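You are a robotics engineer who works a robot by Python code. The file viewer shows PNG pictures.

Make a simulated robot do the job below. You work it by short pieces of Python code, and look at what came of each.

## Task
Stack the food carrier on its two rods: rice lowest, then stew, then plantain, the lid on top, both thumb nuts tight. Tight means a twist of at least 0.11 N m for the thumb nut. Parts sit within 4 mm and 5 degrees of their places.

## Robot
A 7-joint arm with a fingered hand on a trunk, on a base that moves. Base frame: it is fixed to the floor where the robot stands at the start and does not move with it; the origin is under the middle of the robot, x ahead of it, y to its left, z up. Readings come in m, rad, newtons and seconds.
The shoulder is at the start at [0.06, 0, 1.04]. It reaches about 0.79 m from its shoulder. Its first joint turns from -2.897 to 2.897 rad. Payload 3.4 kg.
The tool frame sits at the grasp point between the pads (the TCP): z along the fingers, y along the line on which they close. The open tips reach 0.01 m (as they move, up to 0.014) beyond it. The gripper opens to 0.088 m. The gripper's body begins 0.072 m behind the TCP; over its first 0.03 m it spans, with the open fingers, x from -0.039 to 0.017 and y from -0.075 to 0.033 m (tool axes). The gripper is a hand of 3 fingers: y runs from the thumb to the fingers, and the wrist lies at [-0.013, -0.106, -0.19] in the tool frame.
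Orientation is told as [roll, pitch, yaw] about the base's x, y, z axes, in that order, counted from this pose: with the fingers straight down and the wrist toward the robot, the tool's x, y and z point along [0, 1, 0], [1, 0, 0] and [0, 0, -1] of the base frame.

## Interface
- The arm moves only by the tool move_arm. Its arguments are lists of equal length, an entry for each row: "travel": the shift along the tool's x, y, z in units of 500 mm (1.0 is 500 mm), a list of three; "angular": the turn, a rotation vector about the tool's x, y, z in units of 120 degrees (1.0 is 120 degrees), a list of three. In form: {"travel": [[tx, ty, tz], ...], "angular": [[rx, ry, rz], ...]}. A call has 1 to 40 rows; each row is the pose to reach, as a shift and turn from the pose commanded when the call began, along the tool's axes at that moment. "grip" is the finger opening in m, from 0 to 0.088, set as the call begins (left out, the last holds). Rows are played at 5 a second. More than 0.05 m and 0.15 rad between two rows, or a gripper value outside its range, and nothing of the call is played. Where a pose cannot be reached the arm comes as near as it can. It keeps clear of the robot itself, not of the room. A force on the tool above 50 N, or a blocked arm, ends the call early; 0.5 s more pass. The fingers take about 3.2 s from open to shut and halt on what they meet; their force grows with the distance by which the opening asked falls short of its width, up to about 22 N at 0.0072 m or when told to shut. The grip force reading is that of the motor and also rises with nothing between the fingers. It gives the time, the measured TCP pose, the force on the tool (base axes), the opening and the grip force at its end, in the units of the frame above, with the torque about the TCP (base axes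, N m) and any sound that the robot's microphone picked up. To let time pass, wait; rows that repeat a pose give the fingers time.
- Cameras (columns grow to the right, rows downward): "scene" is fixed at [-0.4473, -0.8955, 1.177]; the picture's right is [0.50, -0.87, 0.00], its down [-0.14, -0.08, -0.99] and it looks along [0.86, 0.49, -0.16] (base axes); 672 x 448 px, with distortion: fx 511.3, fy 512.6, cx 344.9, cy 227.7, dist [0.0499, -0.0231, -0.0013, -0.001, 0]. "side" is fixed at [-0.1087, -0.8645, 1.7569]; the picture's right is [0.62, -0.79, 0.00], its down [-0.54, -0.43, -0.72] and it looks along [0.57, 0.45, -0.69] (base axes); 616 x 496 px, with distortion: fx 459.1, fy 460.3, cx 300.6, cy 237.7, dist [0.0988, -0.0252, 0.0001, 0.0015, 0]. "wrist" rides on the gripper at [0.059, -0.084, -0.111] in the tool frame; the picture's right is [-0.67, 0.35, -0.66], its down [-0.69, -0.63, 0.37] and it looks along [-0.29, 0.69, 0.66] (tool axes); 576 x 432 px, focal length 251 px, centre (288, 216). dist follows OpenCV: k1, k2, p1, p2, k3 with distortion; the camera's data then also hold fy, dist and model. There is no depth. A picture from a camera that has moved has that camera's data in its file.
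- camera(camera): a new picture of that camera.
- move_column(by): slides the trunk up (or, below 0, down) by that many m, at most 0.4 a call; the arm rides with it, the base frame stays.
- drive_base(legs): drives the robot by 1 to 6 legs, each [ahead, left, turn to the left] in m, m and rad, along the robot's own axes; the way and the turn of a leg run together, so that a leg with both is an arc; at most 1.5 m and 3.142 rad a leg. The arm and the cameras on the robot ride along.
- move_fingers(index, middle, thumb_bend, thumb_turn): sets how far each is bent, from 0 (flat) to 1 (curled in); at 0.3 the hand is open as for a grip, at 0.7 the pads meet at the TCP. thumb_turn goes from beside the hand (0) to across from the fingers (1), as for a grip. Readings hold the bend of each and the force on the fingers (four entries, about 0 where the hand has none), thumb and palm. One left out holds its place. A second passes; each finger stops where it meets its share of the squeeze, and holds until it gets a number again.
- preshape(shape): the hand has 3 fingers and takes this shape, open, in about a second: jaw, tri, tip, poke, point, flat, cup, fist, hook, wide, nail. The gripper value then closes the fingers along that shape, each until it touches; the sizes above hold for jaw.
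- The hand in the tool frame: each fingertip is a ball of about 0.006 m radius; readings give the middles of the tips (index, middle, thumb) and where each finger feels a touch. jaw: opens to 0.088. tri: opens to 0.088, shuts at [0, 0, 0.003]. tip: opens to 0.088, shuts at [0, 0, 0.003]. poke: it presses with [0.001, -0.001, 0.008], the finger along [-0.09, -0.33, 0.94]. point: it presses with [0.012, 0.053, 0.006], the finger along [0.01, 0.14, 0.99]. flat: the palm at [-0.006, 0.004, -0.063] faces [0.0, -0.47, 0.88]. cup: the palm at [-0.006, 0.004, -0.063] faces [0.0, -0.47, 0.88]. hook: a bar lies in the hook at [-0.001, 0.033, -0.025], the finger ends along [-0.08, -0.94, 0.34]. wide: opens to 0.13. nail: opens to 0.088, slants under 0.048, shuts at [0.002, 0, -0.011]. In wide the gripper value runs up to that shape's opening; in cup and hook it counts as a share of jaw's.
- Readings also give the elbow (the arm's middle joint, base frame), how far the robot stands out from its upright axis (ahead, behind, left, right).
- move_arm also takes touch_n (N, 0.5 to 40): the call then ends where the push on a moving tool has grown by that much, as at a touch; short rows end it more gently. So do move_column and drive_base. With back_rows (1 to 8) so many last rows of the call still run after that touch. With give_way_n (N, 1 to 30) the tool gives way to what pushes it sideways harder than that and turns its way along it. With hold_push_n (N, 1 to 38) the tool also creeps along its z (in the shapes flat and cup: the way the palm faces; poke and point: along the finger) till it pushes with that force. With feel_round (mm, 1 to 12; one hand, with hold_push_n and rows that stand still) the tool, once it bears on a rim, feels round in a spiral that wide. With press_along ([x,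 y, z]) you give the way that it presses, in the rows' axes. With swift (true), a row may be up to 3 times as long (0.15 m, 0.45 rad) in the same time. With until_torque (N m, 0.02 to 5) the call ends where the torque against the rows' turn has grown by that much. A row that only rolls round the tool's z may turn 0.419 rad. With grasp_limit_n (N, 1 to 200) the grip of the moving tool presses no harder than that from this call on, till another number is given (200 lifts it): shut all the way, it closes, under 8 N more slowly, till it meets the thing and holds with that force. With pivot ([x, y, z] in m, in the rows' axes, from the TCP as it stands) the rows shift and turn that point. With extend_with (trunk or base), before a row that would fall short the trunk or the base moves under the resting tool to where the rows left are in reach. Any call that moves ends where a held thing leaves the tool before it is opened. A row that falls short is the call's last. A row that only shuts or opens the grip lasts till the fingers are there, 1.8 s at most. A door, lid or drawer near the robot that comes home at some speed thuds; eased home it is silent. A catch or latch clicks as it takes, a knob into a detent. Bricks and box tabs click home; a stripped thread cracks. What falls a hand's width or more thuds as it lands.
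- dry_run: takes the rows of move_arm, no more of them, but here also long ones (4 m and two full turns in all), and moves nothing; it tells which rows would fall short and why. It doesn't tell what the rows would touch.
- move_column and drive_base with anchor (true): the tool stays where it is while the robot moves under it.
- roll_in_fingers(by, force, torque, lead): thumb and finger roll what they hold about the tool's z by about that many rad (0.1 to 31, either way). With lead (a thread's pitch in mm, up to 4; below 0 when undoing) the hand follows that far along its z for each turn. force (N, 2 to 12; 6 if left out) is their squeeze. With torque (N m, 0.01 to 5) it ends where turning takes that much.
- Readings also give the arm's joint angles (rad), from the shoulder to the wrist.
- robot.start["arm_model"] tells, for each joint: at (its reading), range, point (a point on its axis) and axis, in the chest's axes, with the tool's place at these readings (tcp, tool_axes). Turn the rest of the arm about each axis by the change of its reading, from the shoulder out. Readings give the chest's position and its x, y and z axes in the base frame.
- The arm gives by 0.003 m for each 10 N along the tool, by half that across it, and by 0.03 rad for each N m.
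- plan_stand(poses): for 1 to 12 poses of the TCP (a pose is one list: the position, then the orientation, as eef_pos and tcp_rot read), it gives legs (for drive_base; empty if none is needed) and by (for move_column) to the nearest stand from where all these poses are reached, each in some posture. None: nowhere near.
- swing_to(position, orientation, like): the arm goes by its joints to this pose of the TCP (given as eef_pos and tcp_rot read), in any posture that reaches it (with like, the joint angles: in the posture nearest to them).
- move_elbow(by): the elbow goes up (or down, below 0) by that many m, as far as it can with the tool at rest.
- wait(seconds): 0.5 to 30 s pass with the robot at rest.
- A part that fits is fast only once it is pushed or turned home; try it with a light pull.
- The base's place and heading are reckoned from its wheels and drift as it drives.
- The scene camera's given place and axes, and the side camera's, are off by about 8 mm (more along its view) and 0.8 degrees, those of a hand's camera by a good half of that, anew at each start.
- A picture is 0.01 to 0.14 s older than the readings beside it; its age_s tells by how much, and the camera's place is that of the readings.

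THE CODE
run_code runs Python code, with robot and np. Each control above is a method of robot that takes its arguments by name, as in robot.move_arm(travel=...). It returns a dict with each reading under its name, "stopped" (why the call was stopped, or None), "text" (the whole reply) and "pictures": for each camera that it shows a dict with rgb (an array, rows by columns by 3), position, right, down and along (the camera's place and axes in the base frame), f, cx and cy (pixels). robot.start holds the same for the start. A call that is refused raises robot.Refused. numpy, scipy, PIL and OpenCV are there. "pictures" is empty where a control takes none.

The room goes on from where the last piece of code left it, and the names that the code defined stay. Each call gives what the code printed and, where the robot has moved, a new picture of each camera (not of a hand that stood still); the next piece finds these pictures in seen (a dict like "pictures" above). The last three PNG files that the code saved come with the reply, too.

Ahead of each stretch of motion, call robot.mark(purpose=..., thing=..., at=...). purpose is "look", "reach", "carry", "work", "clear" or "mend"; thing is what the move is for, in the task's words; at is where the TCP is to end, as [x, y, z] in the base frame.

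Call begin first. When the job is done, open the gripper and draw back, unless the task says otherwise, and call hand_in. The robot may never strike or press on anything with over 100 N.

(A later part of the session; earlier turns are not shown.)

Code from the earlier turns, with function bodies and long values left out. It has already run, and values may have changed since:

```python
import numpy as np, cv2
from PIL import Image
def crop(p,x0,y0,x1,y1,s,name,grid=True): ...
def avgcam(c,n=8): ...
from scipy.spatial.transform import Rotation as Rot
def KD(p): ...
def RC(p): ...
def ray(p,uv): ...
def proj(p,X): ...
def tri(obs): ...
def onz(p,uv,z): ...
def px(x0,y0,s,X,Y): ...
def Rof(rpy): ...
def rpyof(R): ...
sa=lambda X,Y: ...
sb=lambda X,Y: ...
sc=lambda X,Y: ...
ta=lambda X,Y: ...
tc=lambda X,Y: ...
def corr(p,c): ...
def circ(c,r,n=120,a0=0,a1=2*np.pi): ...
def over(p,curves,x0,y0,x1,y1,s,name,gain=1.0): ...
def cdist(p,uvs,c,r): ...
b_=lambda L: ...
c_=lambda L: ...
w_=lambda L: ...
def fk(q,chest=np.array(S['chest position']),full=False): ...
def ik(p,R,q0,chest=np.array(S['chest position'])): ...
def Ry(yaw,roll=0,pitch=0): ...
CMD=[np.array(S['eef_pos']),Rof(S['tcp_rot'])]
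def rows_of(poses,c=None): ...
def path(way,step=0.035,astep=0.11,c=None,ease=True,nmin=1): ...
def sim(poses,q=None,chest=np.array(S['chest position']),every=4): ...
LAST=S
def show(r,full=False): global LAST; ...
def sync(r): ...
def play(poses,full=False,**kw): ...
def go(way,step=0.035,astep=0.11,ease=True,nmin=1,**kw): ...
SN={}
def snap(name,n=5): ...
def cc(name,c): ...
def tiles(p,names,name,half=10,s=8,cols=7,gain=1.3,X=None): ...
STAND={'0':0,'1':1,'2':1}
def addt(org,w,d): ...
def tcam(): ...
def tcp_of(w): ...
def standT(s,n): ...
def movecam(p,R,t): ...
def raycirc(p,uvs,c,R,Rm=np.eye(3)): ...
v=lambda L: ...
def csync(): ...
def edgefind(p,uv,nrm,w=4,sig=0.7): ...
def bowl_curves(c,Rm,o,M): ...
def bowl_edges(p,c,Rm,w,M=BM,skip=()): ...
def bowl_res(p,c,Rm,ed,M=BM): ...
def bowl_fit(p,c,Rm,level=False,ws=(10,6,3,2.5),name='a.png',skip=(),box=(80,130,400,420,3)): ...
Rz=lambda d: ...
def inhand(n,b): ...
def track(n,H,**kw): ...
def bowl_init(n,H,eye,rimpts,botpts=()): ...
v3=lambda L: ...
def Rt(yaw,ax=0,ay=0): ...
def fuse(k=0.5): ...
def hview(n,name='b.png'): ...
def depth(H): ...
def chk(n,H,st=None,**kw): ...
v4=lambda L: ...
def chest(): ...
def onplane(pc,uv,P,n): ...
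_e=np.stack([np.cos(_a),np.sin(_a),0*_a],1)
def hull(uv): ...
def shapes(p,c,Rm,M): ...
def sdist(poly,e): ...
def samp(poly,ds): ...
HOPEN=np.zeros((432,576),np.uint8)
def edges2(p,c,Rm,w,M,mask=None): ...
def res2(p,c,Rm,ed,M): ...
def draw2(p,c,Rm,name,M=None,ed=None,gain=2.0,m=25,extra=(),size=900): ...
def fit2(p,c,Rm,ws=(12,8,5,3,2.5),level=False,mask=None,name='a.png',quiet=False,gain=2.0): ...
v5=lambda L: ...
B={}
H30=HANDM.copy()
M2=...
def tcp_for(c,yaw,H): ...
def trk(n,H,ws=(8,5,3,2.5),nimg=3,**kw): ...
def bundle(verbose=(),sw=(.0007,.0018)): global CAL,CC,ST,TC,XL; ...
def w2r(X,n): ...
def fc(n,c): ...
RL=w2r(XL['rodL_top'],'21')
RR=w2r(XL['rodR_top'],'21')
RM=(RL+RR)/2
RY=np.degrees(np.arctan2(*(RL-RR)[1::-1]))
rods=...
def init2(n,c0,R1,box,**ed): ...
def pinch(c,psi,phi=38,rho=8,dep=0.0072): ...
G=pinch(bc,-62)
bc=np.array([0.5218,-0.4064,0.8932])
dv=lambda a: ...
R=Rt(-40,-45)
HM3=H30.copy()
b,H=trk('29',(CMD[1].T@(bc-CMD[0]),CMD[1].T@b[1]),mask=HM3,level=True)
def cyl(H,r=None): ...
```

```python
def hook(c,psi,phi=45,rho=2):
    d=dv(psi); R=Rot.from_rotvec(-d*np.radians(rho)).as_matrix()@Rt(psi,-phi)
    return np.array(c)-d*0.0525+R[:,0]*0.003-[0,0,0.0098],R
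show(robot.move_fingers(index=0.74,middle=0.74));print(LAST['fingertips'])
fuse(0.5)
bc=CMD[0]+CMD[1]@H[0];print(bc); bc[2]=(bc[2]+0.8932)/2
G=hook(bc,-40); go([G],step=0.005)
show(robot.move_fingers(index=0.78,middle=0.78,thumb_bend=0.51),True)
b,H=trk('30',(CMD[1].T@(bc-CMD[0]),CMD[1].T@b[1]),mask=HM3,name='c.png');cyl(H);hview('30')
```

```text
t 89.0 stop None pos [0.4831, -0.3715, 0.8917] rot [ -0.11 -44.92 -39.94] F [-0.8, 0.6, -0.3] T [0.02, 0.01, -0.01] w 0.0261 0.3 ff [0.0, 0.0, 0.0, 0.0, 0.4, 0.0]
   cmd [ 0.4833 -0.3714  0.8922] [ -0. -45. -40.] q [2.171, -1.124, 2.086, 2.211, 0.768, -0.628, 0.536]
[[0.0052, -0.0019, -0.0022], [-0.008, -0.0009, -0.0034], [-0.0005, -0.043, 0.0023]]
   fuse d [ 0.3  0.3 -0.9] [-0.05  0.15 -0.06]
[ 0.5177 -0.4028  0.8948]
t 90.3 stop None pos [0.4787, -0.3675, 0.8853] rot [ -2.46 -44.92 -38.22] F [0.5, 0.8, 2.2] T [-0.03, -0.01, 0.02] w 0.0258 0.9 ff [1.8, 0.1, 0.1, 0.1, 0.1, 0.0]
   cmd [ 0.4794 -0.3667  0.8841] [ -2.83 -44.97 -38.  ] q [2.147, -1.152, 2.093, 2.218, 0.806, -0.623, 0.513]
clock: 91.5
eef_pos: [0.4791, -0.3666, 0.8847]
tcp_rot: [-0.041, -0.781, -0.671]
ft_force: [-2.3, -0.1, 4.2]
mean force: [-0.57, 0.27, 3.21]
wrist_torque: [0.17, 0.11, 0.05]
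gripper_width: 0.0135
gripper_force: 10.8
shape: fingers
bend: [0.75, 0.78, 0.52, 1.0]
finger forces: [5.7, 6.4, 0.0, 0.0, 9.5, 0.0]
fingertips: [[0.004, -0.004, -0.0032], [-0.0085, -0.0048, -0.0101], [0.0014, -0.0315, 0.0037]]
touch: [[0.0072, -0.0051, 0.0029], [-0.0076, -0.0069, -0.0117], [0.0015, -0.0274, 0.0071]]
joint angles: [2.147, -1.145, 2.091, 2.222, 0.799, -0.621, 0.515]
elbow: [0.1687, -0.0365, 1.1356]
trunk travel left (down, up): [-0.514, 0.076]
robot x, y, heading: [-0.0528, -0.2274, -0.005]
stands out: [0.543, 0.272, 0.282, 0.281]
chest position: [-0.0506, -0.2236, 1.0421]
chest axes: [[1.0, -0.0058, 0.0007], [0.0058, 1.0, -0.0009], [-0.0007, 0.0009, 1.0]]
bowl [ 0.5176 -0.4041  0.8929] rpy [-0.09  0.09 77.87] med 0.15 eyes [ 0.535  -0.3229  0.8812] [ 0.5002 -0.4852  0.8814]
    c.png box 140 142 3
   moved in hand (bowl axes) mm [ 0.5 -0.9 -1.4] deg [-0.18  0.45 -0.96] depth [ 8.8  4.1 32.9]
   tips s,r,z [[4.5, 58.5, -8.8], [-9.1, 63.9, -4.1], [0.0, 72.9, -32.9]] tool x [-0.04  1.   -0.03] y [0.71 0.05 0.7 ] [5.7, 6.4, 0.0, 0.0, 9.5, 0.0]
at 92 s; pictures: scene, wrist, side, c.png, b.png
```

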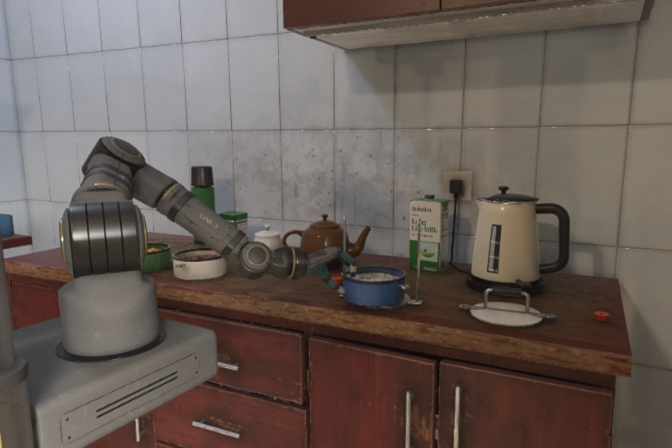

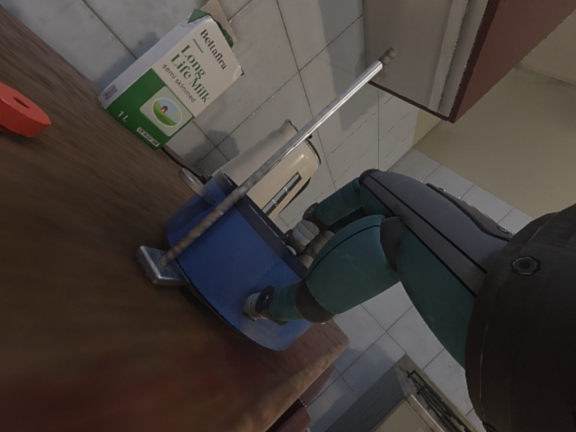

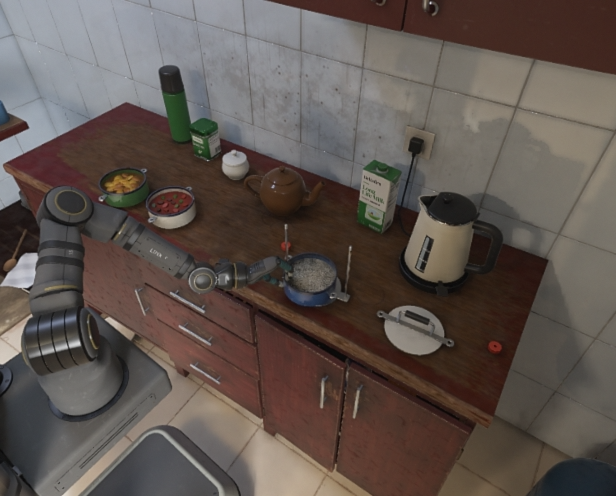

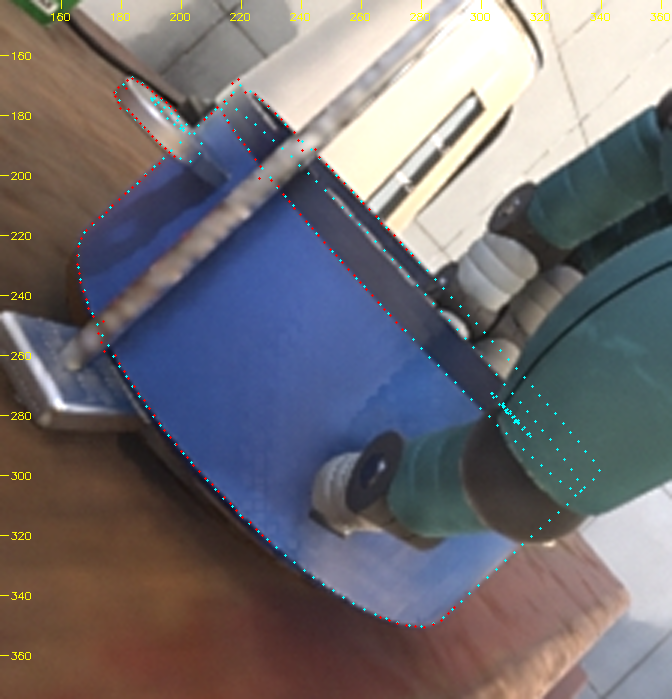

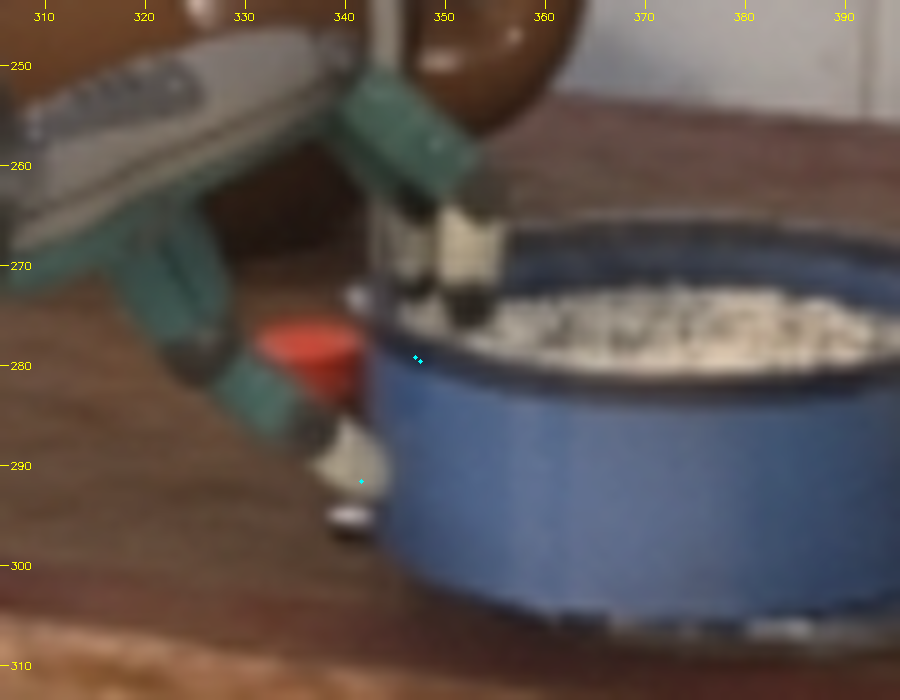

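```python
def hook(c,psi,gam=10,phi=45,rho=0,dep=0.0068):
    d=dv(psi+gam); R=Rot.from_rotvec(-d*np.radians(rho)).as_matrix()@Rt(psi,-phi)
    return np.array(c)-d*0.0627-[0,0,dep]-R@np.array([-0.0022,-0.0036,-0.0058]),R
show(robot.move_fingers(index=0.72,middle=0.72,thumb_bend=0.42));print(LAST['fingertips'])
bc=np.array([0.5174,-0.4036,0.893]);G=hook(bc,-40);print(G[0],CMD[0])
go([(G[0]+[0,0,0.001],G[1])],step=0.005)
b,H=trk('31',(CMD[1].T@(bc-CMD[0]),CMD[1].T@b[1]),mask=HM3,level=True,name=None);cyl(H)
print('err',G[1]@(H[0]-G[1].T@(bc-G[0])))
```

```text
t 92.9 stop None pos [0.4786, -0.3669, 0.8846] rot [ -2.58 -44.92 -38.27] F [-0.6, 0.4, 0.4] T [-0.02, 0.0, 0.03] w 0.0256 0.1 ff [0.2, 0.0, 0.1, 0.0, 0.0, 0.0]
   cmd [ 0.4794 -0.3667  0.8841] [ -2.83 -44.97 -38.  ] q [2.147, -1.152, 2.093, 2.218, 0.806, -0.623, 0.513]
[[0.0037, 0.0016, 0.0015], [-0.0088, 0.0025, 0.0002], [-0.0006, -0.038, 0.0039]]
[ 0.4696 -0.3748  0.8846] [ 0.4794 -0.3667  0.8841]
t 94.2 stop None pos [0.47, -0.3748, 0.886] rot [ -0.29 -45.03 -39.71] F [0.1, 0.1, -0.3] T [0.0, 0.03, 0.0] w 0.0255 0.1 ff [0.1, 0.1, 0.0, 0.0, 0.0, 0.1]
   cmd [ 0.4696 -0.3748  0.8856] [ -0. -45. -40.] q [2.171, -1.124, 2.101, 2.257, 0.749, -0.672, 0.574]
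bowl [ 0.5177 -0.4034  0.8945] rpy [ 0.    0.   77.62] med 0.15 eyes [ 0.5355 -0.3223  0.8828] [ 0.4998 -0.4845  0.8828]
   moved in hand (bowl axes) mm [0.7 0.3 0.4] deg [ 0.01 -0.38 -0.28] depth [ 7.1  6.2 35.6]
   tips s,r,z [[3.2, 52.2, -7.1], [-13.5, 56.4, -6.2], [0.0, 80.1, -35.6]] tool x [ 0.12  0.99 -0.01] y [ 0.7  -0.08  0.71] [0.1, 0.1, 0.0, 0.0, 0.0, 0.1]
err [-0.0002  0.0008 -0.0006]
at 94 s; pictures: scene, wrist, side
```

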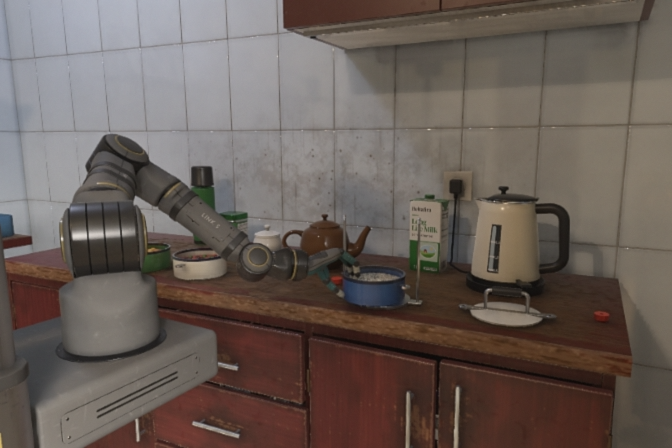

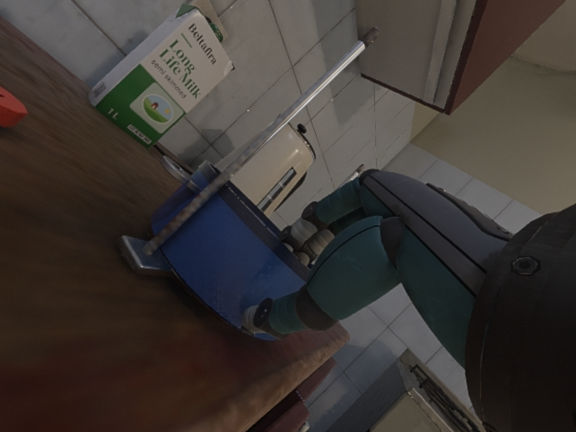

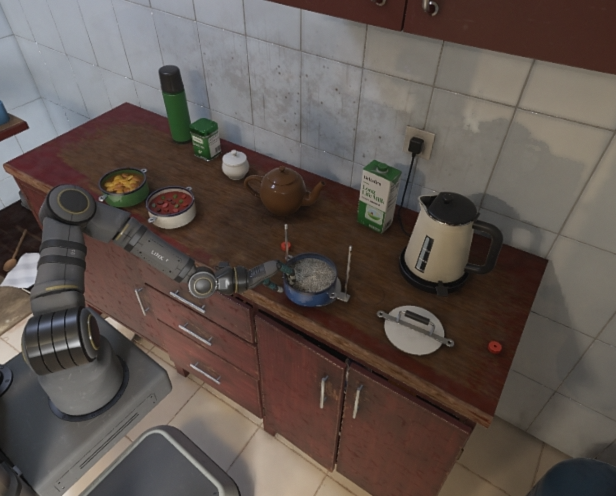

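```python
go([G],step=0.005)
robot.mark(purpose='reach',thing='rice bowl',at=list(map(float,G[0])))
show(robot.move_fingers(index=0.775,middle=0.76,thumb_bend=0.555),True)
b,H=trk('32',H,mask=HM3,name='c.png');cyl(H)
```

```text
t 94.8 stop None pos [0.4696, -0.375, 0.8835] rot [ -0.29 -45.03 -39.71] F [0.3, 0.6, 0.2] T [0.01, 0.0, 0.0] w 0.0255 0.0 ff [0.0, 0.0, 0.0, 0.0, 0.0, 0.1]
   cmd [ 0.4696 -0.3748  0.8846] [ -0. -45. -40.] q [2.171, -1.127, 2.103, 2.26, 0.75, -0.677, 0.576]
clock: 96.0
eef_pos: [0.4692, -0.3742, 0.8862]
tcp_rot: [-0.002, -0.779, -0.697]
ft_force: [-0.4, 1.9, 1.6]
mean force: [-0.49, 0.78, 0.41]
wrist_torque: [0.25, 0.23, 0.03]
gripper_width: 0.0095
gripper_force: 14.3
shape: fingers
bend: [0.77, 0.76, 0.57, 1.0]
finger forces: [8.1, 6.7, 0.0, 0.0, 13.7, 0.1]
fingertips: [[0.0046, -0.0059, -0.0056], [-0.0094, -0.0033, -0.0065], [-0.0009, -0.0286, 0.0039]]
touch: [[0.0056, -0.0091, -0.0042], [-0.0093, -0.0062, -0.0092], [-0.002, -0.0249, 0.0074]]
joint angles: [2.173, -1.119, 2.101, 2.26, 0.74, -0.672, 0.578]
elbow: [0.1725, -0.0455, 1.1425]
trunk travel left (down, up): [-0.514, 0.076]
robot x, y, heading: [-0.0528, -0.2274, -0.005]
stands out: [0.534, 0.272, 0.282, 0.281]
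chest position: [-0.0503, -0.2235, 1.0421]
chest axes: [[1.0, -0.0058, 0.0004], [0.0058, 1.0, -0.001], [-0.0004, 0.001, 1.0]]
bowl [ 0.517  -0.4047  0.894 ] rpy [-1.75  0.73 75.97] med 0.12 eyes [ 0.5375 -0.3244  0.8813] [ 0.4972 -0.4855  0.8834]
    c.png box 130 130 3
   moved in hand (bowl axes) mm [-1.7  1.1  2.2] deg [-1.91  1.08 -1.71] depth [ 7.9  5.4 30.2]
   tips s,r,z [[4.7, 62.8, -7.9], [-10.2, 63.7, -5.4], [0.0, 73.4, -30.2]] tool x [ 0.11  0.99 -0.  ] y [ 0.73 -0.08  0.68] [8.1, 6.7, 0.0, 0.0, 13.7, 0.1]
at 96 s; pictures: scene, wrist, side, c.png
```

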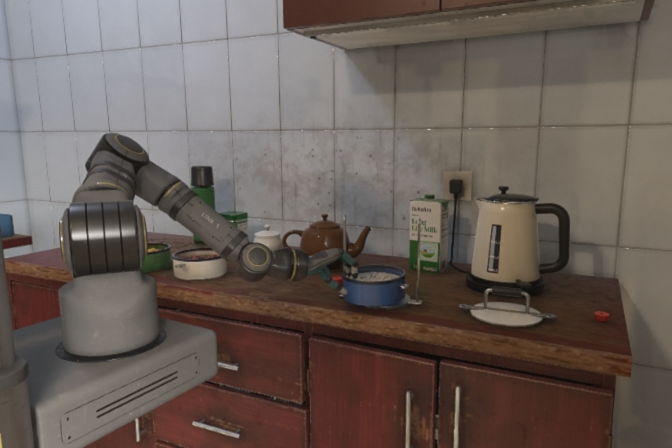

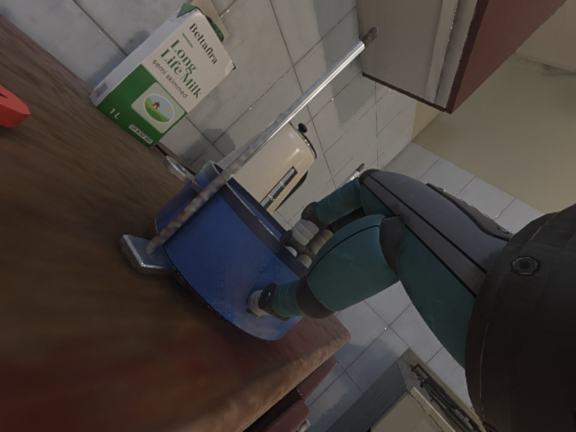

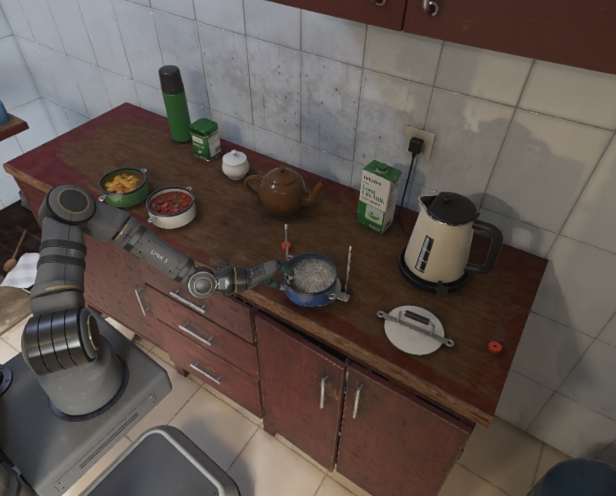

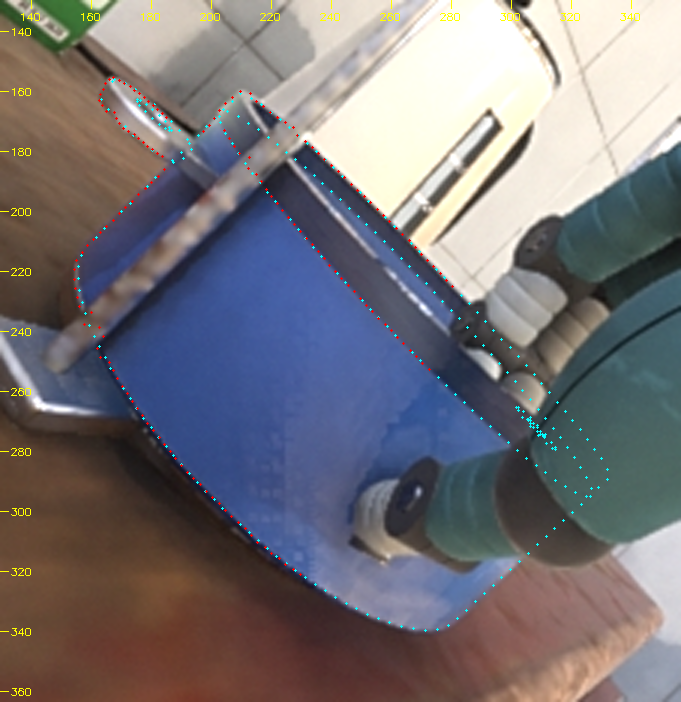

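```python
robot.mark(purpose='carry',thing='rice bowl',at=[0.474,-0.405,0.885])
go([(CMD[0]+[0.003,-0.007,0.02],CMD[1])],step=0.005,full=True)
b,H=trk('33',H,mask=HM3,name='c.png');cyl(H)
show(robot.wait(seconds=2))
b,H=trk('34',H,mask=HM3);cyl(H)
```

```text
clock: 98.0
eef_pos: [0.4727, -0.3825, 0.9037]
tcp_rot: [-0.002, -0.782, -0.701]
ft_force: [0.3, -0.5, -3.9]
wrist_torque: [0.12, 0.19, 0.01]
gripper_width: 0.0096
gripper_force: 12.4
shape: fingers
bend: [0.78, 0.77, 0.56, 1.0]
finger forces: [6.8, 5.8, 0.0, 0.0, 13.2, 0.0]
fingertips: [[0.0037, -0.0091, -0.0073], [-0.0094, -0.0047, -0.0075], [-0.0004, -0.0295, 0.0039]]
touch: [[0.0048, -0.0095, -0.0086], [-0.0096, -0.0077, -0.0095], [-0.001, -0.026, 0.0058]]
joint angles: [2.173, -1.068, 2.049, 2.269, 0.677, -0.653, 0.574]
elbow: [0.1681, -0.051, 1.1522]
joints allow a turn about the tool's z of: [0.349, -5.236]
trunk travel left (down, up): [-0.514, 0.076]
robot x, y, heading: [-0.0528, -0.2274, -0.005]
stands out: [0.537, 0.272, 0.282, 0.281]
chest position: [-0.0498, -0.2239, 1.0415]
chest axes: [[1.0, -0.0058, -0.0002], [0.0058, 1.0, -0.0006], [0.0002, 0.0006, 1.0]]
bowl [ 0.5119 -0.413   0.9158] rpy [-3.99  3.26 63.8 ] med 0.22 eyes [ 0.5489 -0.3396  0.8995] [ 0.4758 -0.4883  0.909 ]
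    c.png box 136 132 3
   moved in hand (bowl axes) mm [-2.5  5.8  2.3] deg [ -1.77   3.16 -11.9 ] depth [ 8.1  5.6 29.9]
   tips s,r,z [[3.3, 62.6, -8.1], [-11.4, 60.5, -5.6], [0.0, 71.0, -29.9]] tool x [0.02 1.   0.04] y [ 0.76 -0.04  0.64] [6.8, 5.8, 0.0, 0.0, 13.2, 0.0]
t 100.0 stop None pos [0.4725, -0.3824, 0.9039] rot [ -0.11 -44.81 -40.16] F [0.1, -0.5, -4.3] T [0.14, 0.21, -0.05] w 0.0096 13.1 ff [6.6, 5.9, 0.0, 0.0, 13.0, 0.0]
   cmd [ 0.4726 -0.3818  0.9046] [ -0. -45. -40.] q [2.173, -1.068, 2.049, 2.269, 0.677, -0.653, 0.574]
bowl [ 0.5121 -0.4128  0.916 ] rpy [-4.05  3.23 64.05] med 0.2 eyes [ 0.5488 -0.3392  0.8997] [ 0.4762 -0.4882  0.9091]
    a.png box 136 132 3
   moved in hand (bowl axes) mm [ 0.2 -0.2  0.1] deg [-0.07 -0.05  0.24] depth [ 8.1  5.6 29.9]
   tips s,r,z [[3.3, 62.7, -8.1], [-11.3, 60.6, -5.6], [0.0, 71.1, -29.9]] tool x [0.03 1.   0.04] y [ 0.76 -0.04  0.64] [6.6, 5.9, 0.0, 0.0, 13.0, 0.0]
at 100 s; pictures: scene, wrist, side, c.png, a.png
```

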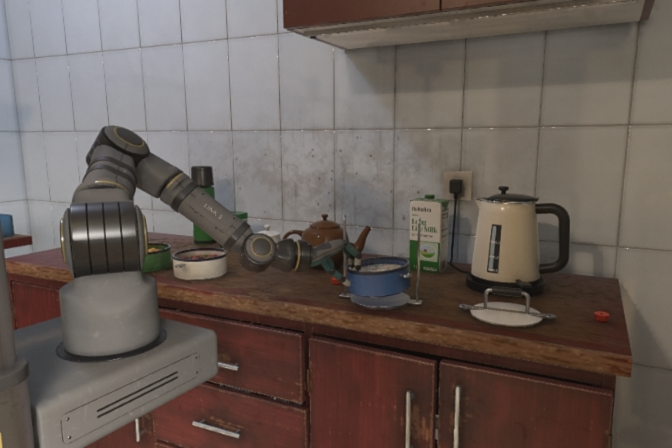

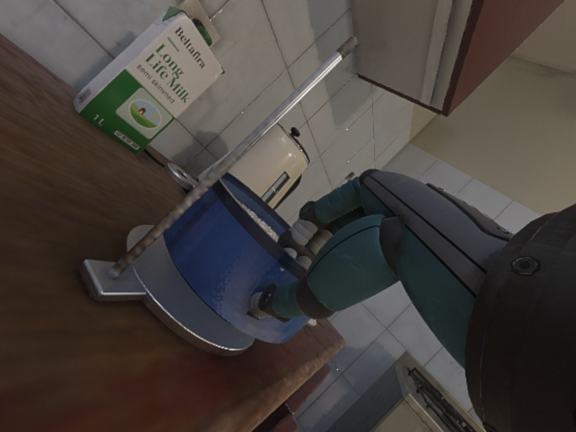

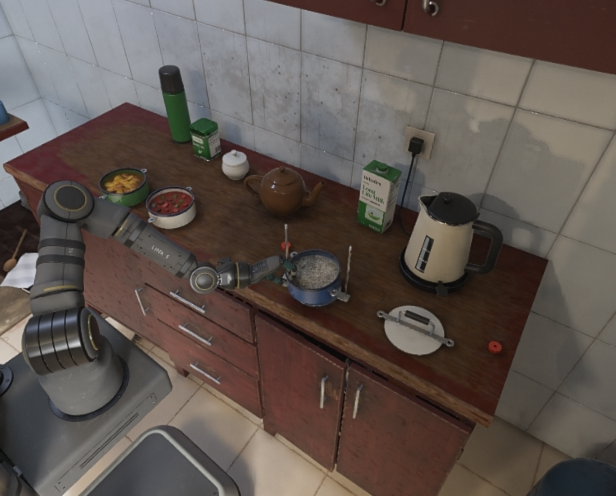

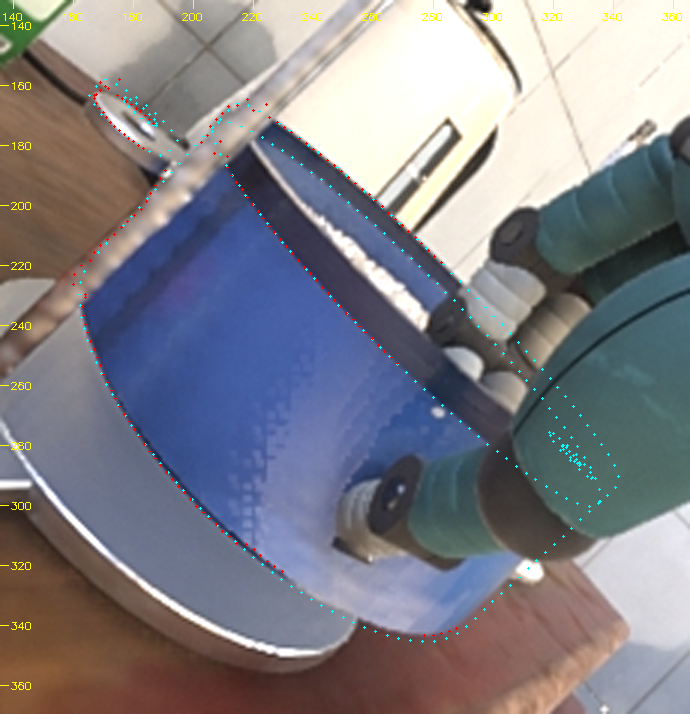

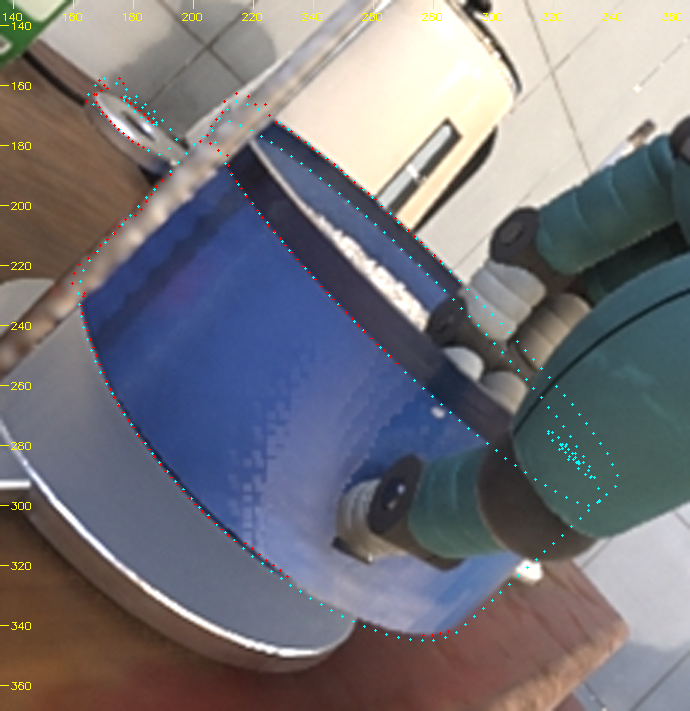

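```python
HM4=np.zeros((432,576),np.uint8)
cv2.fillPoly(HM4,[np.array([(244,312),(246,295),(262,280),(292,276),(303,268),(278,248),(276,232),(300,198),(365,160),(576,160),(576,432),(460,432),(400,290),(335,318),(315,321),(298,318),(285,325),(255,322)])],1)
def rodmask(n,base=None):
    m=(HM4 if base is None else base).copy(); w=cc(n,'wrist')
    P=np.vstack([circ(RL+[0,0,.003],.0045,16),circ(RL-[0,0,.18],.0045,16)])
    cv2.fillPoly(m,[hull(proj(w,P)).round().astype(np.int32)],1); return m
H=init2('34',b[0],b[1],(136,132,3),body=[(300,135),(380,200),(450,275),(83,310),(105,385),(170,475),(250,550),(370,627),(430,634),(480,590)],eye=[(85,110),(98,90),(125,103),(115,148),(150,170)],band=[(260,215),(340,308),(440,400)])
b,H=trk('34',H,ws=(3,2.5,2),mask=rodmask('34'));cyl(H)
for c,nm in (('side','b.png'),('scene','c.png')): draw2(fc('34',c),*b,nm,gain=1.5,extra=rods(),m=25)
yw=Rot.from_matrix(b[1]).as_euler('xyz',degrees=True)[2]
c1=np.r_[RM[:2]+[-0.006,0],0.95]
way=[tcp_for(c1,yw,H),tcp_for(np.r_[c1[:2],1.035],yw+4,H),tcp_for(np.r_[RM[:2],1.05],RY-12,H),tcp_for(np.r_[RM[:2],1.048],RY,H)]
w=path(way,step=.015,astep=.05);w2=path([tcp_for(np.r_[RM[:2],0.893],RY,H)],c=w[-1],step=.03)
sim(w+w2,chest=chest());print(len(w),robot.dry_run(**rows_of(w+w2))['text'])
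```

```text
init [-0.1  0.8 -0.7 -2.   0.5  0.3 -0.4  1.1  0.9 -1.4  0.   0.7 -0.2  0.5  0.   0.2  0.2 -1.3]
bowl [ 0.5133 -0.413   0.916 ] rpy [-3.48  3.95 71.9 ] med 0.15 eyes [ 0.5395 -0.3353  0.8987] [ 0.488  -0.4927  0.9101]
    a.png box 136 136 3
   moved in hand (bowl axes) mm [-0.5  0.7  0.3] deg [ 0.57  0.65 -2.67] depth [ 8.   5.6 29.9]
   tips s,r,z [[3.1, 63.8, -8.0], [-11.3, 61.8, -5.6], [0.0, 72.2, -29.9]] tool x [0.03 1.   0.04] y [ 0.76 -0.05  0.64] [6.6, 5.9, 0.0, 0.0, 13.0, 0.0]
    b.png box 258 224 8
    c.png box 319 231 7
0 [ 0.4743 -0.3818  0.9091] [ 2.17 -1.05  2.03  2.27  0.66 -0.64  0.57] 0.0 elbow [ 0.17 -0.05  1.16]
4 [ 0.4826 -0.382   0.9603] [ 2.12 -0.82  1.88  2.27  0.48 -0.49  0.51] 0.0 elbow [ 0.14 -0.07  1.21]
8 [ 0.4809 -0.3839  1.0174] [ 1.99 -0.64  1.67  2.27  0.34 -0.41  0.43] 0.0 elbow [ 0.11 -0.09  1.25]
12 [ 0.4812 -0.3917  1.0401] [ 2.02 -0.33  1.63  2.28 -0.01 -0.49  0.38] 0.0 elbow [ 0.08 -0.16  1.29]
16 [ 0.4804 -0.4015  1.0418] [ 2.34 -0.18  1.83  2.25 -0.49 -0.6   0.58] 0.0 elbow [ 0.07 -0.21  1.3 ]
20 [ 0.4787 -0.4064  1.0315] [ 2.53 -0.27  1.92  2.23 -0.7  -0.75  0.77] 0.0 elbow [ 0.1  -0.2   1.29]
24 [ 0.4787 -0.4064  0.9368] [ 2.75 -0.66  2.15  2.25 -0.43 -1.08  0.75] 0.0 elbow [ 0.18 -0.18  1.24]
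27 [ 0.4787 -0.4064  0.8851] [ 2.84 -0.84  2.28  2.22 -0.3  -1.21  0.72] 0.0 elbow [ 0.22 -0.19  1.2 ]
20 every row is in reach
fingertips at the last pose, as now bent (base frame): [[0.469, -0.401, 0.885], [0.468, -0.414, 0.887], [0.459, -0.404, 0.863]]
at 100 s; pictures: scene, wrist, side, a.png, b.png, c.png
```

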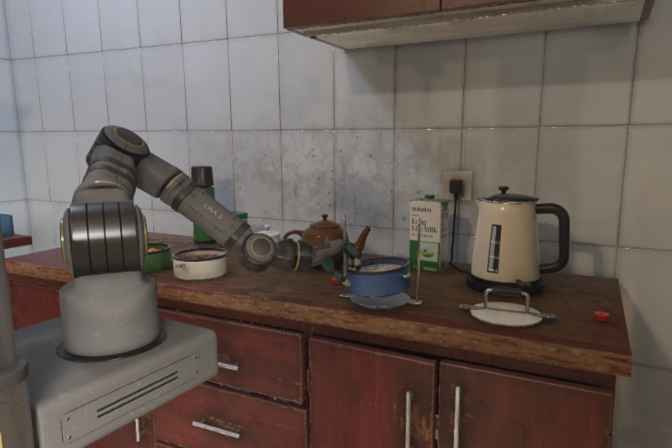

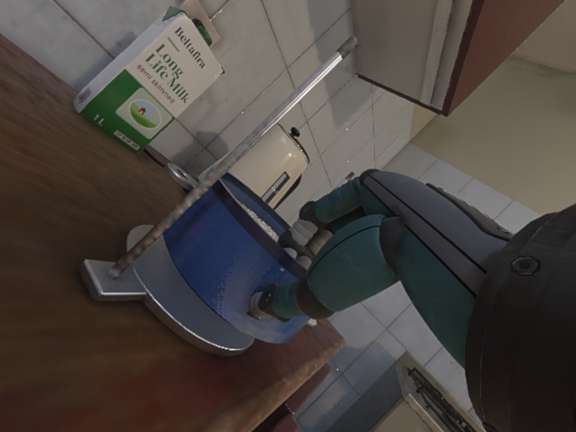

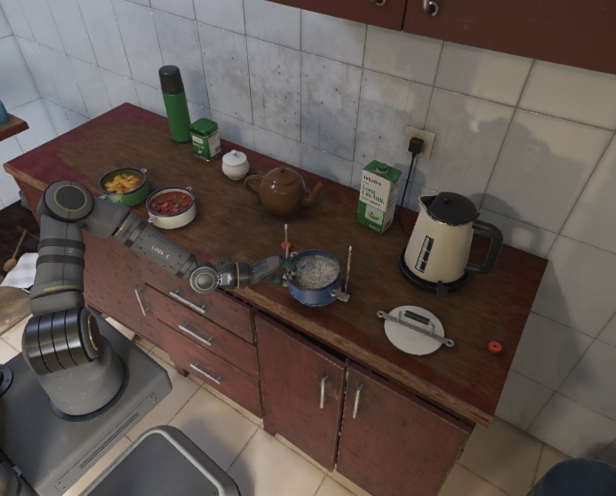

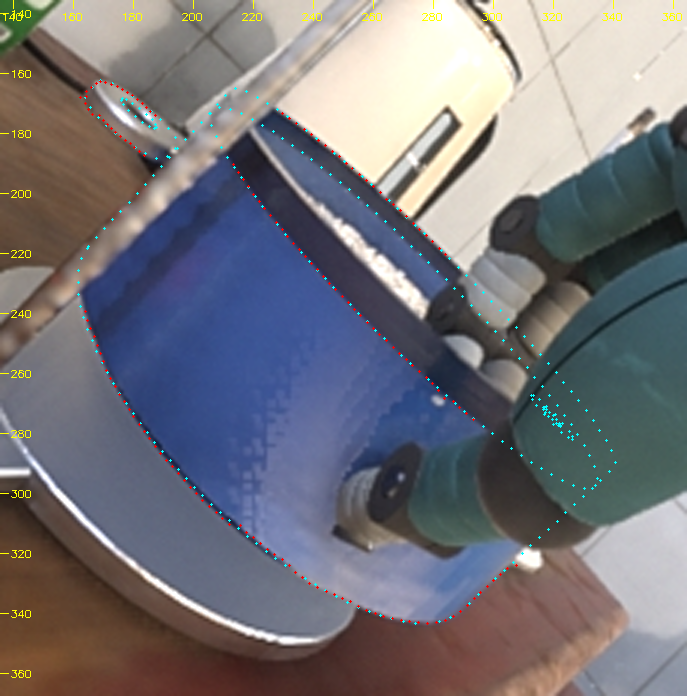

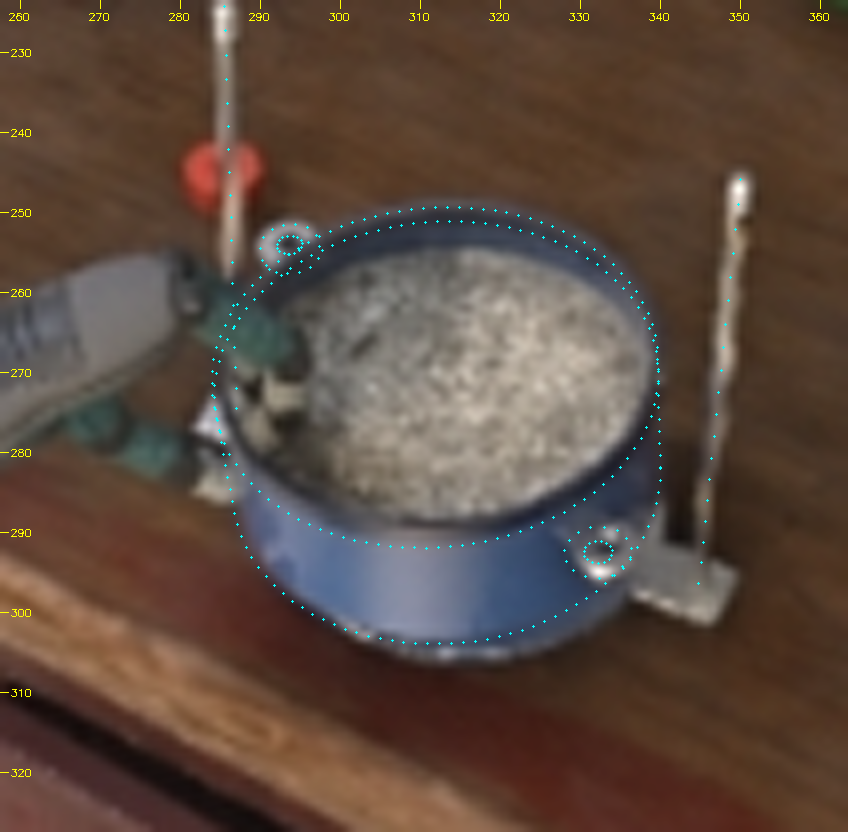

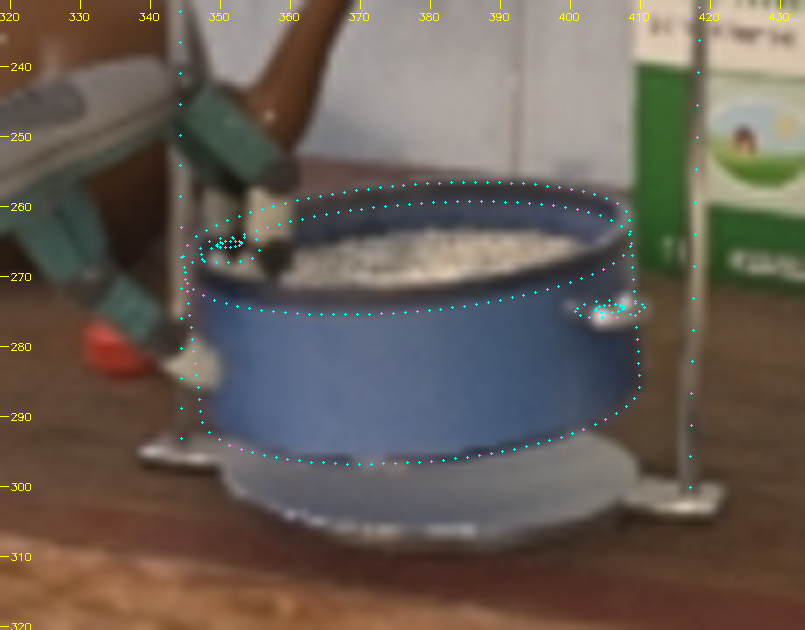

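```python
play(w)
snap('35',6);STAND['35']=2
b,H=trk('35',H,ws=(10,6,4,2.5,2),mask=rodmask('35'));cyl(H)
def eyeview(n,b,name='b.png',ez=None,et=None):
    ez=M2['ez'] if ez is None else ez; et=M2['et'] if et is None else et
    rows=[]
    for sg,r in ((1,RL),(-1,RR)):
        e=b[0]+b[1]@[sg*.083,0,ez]; ims=[]
        cv=[e+(_e[::6]*q-[0,0,z])@b[1].T for q,z in ((.0042,0),(.0095,0),(.0095,et))]+[np.linspace(r,r-[0,0,.03],7),circ(r,.003,12)]
        for c in ('wrist','side','scene'):
            p=cc(n,c) if c=='wrist' else fc(n,c); u=proj(p,(e+np.r_[r[:2],min(r[2],e[2])])/2).round().astype(int); h,s=(35,6) if c=='wrist' else (15,14)
            u=np.clip(u,h,np.array(p['rgb'].shape[1::-1])-h)
            ims.append(over(p,cv,u[0]-h,u[1]-h,u[0]+h,u[1]+h,s,None,1.6))
        rows.append(np.hstack(ims)); print('   eye-rod',sg,((e-b[1][:,2]*et-r)*1000).round(1))
    Image.fromarray(np.vstack(rows)).save(name)
eyeview('35',b)
_=over(cc('35','wrist'),rods(),0,100,400,432,3,'c.png',1.7)
```

```text
t 104.5 stop None pos [0.4788, -0.4069, 1.0387] rot [  3.15 -39.76 -13.18] F [-0.2, 0.2, -5.3] T [0.09, 0.25, 0.03] w 0.0096 12.2 ff [7.7, 4.9, 0.1, 0.1, 12.6, 0.1]
   cmd [ 0.4787 -0.4064  1.0401] [  3.03 -40.05 -12.71] q [2.525, -0.225, 1.936, 2.213, -0.709, -0.7, 0.754]
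bowl [ 0.5302 -0.4238  1.0479] rpy [ -1.29  -1.56 101.71] med 0.18 eyes [ 0.5136 -0.3422  1.0385] [ 0.5473 -0.5046  1.034 ]
    a.png box 147 145 3
   moved in hand (bowl axes) mm [-8.5  3.8  0.1] deg [-1.24 -1.48  0.72] depth [ 7.8  5.  29.3]
   tips s,r,z [[4.1, 64.3, -7.8], [-9.3, 61.3, -5.0], [0.0, 71.7, -29.3]] tool x [-0.09  1.    0.01] y [0.77 0.07 0.64] [7.7, 4.9, 0.1, 0.1, 12.6, 0.1]
   eye-rod 1 [ -0.5 -10.   15.4]
   eye-rod -1 [  0.5 -10.   10.3]
at 104 s; pictures: scene, wrist, side, a.png, b.png, c.png
```

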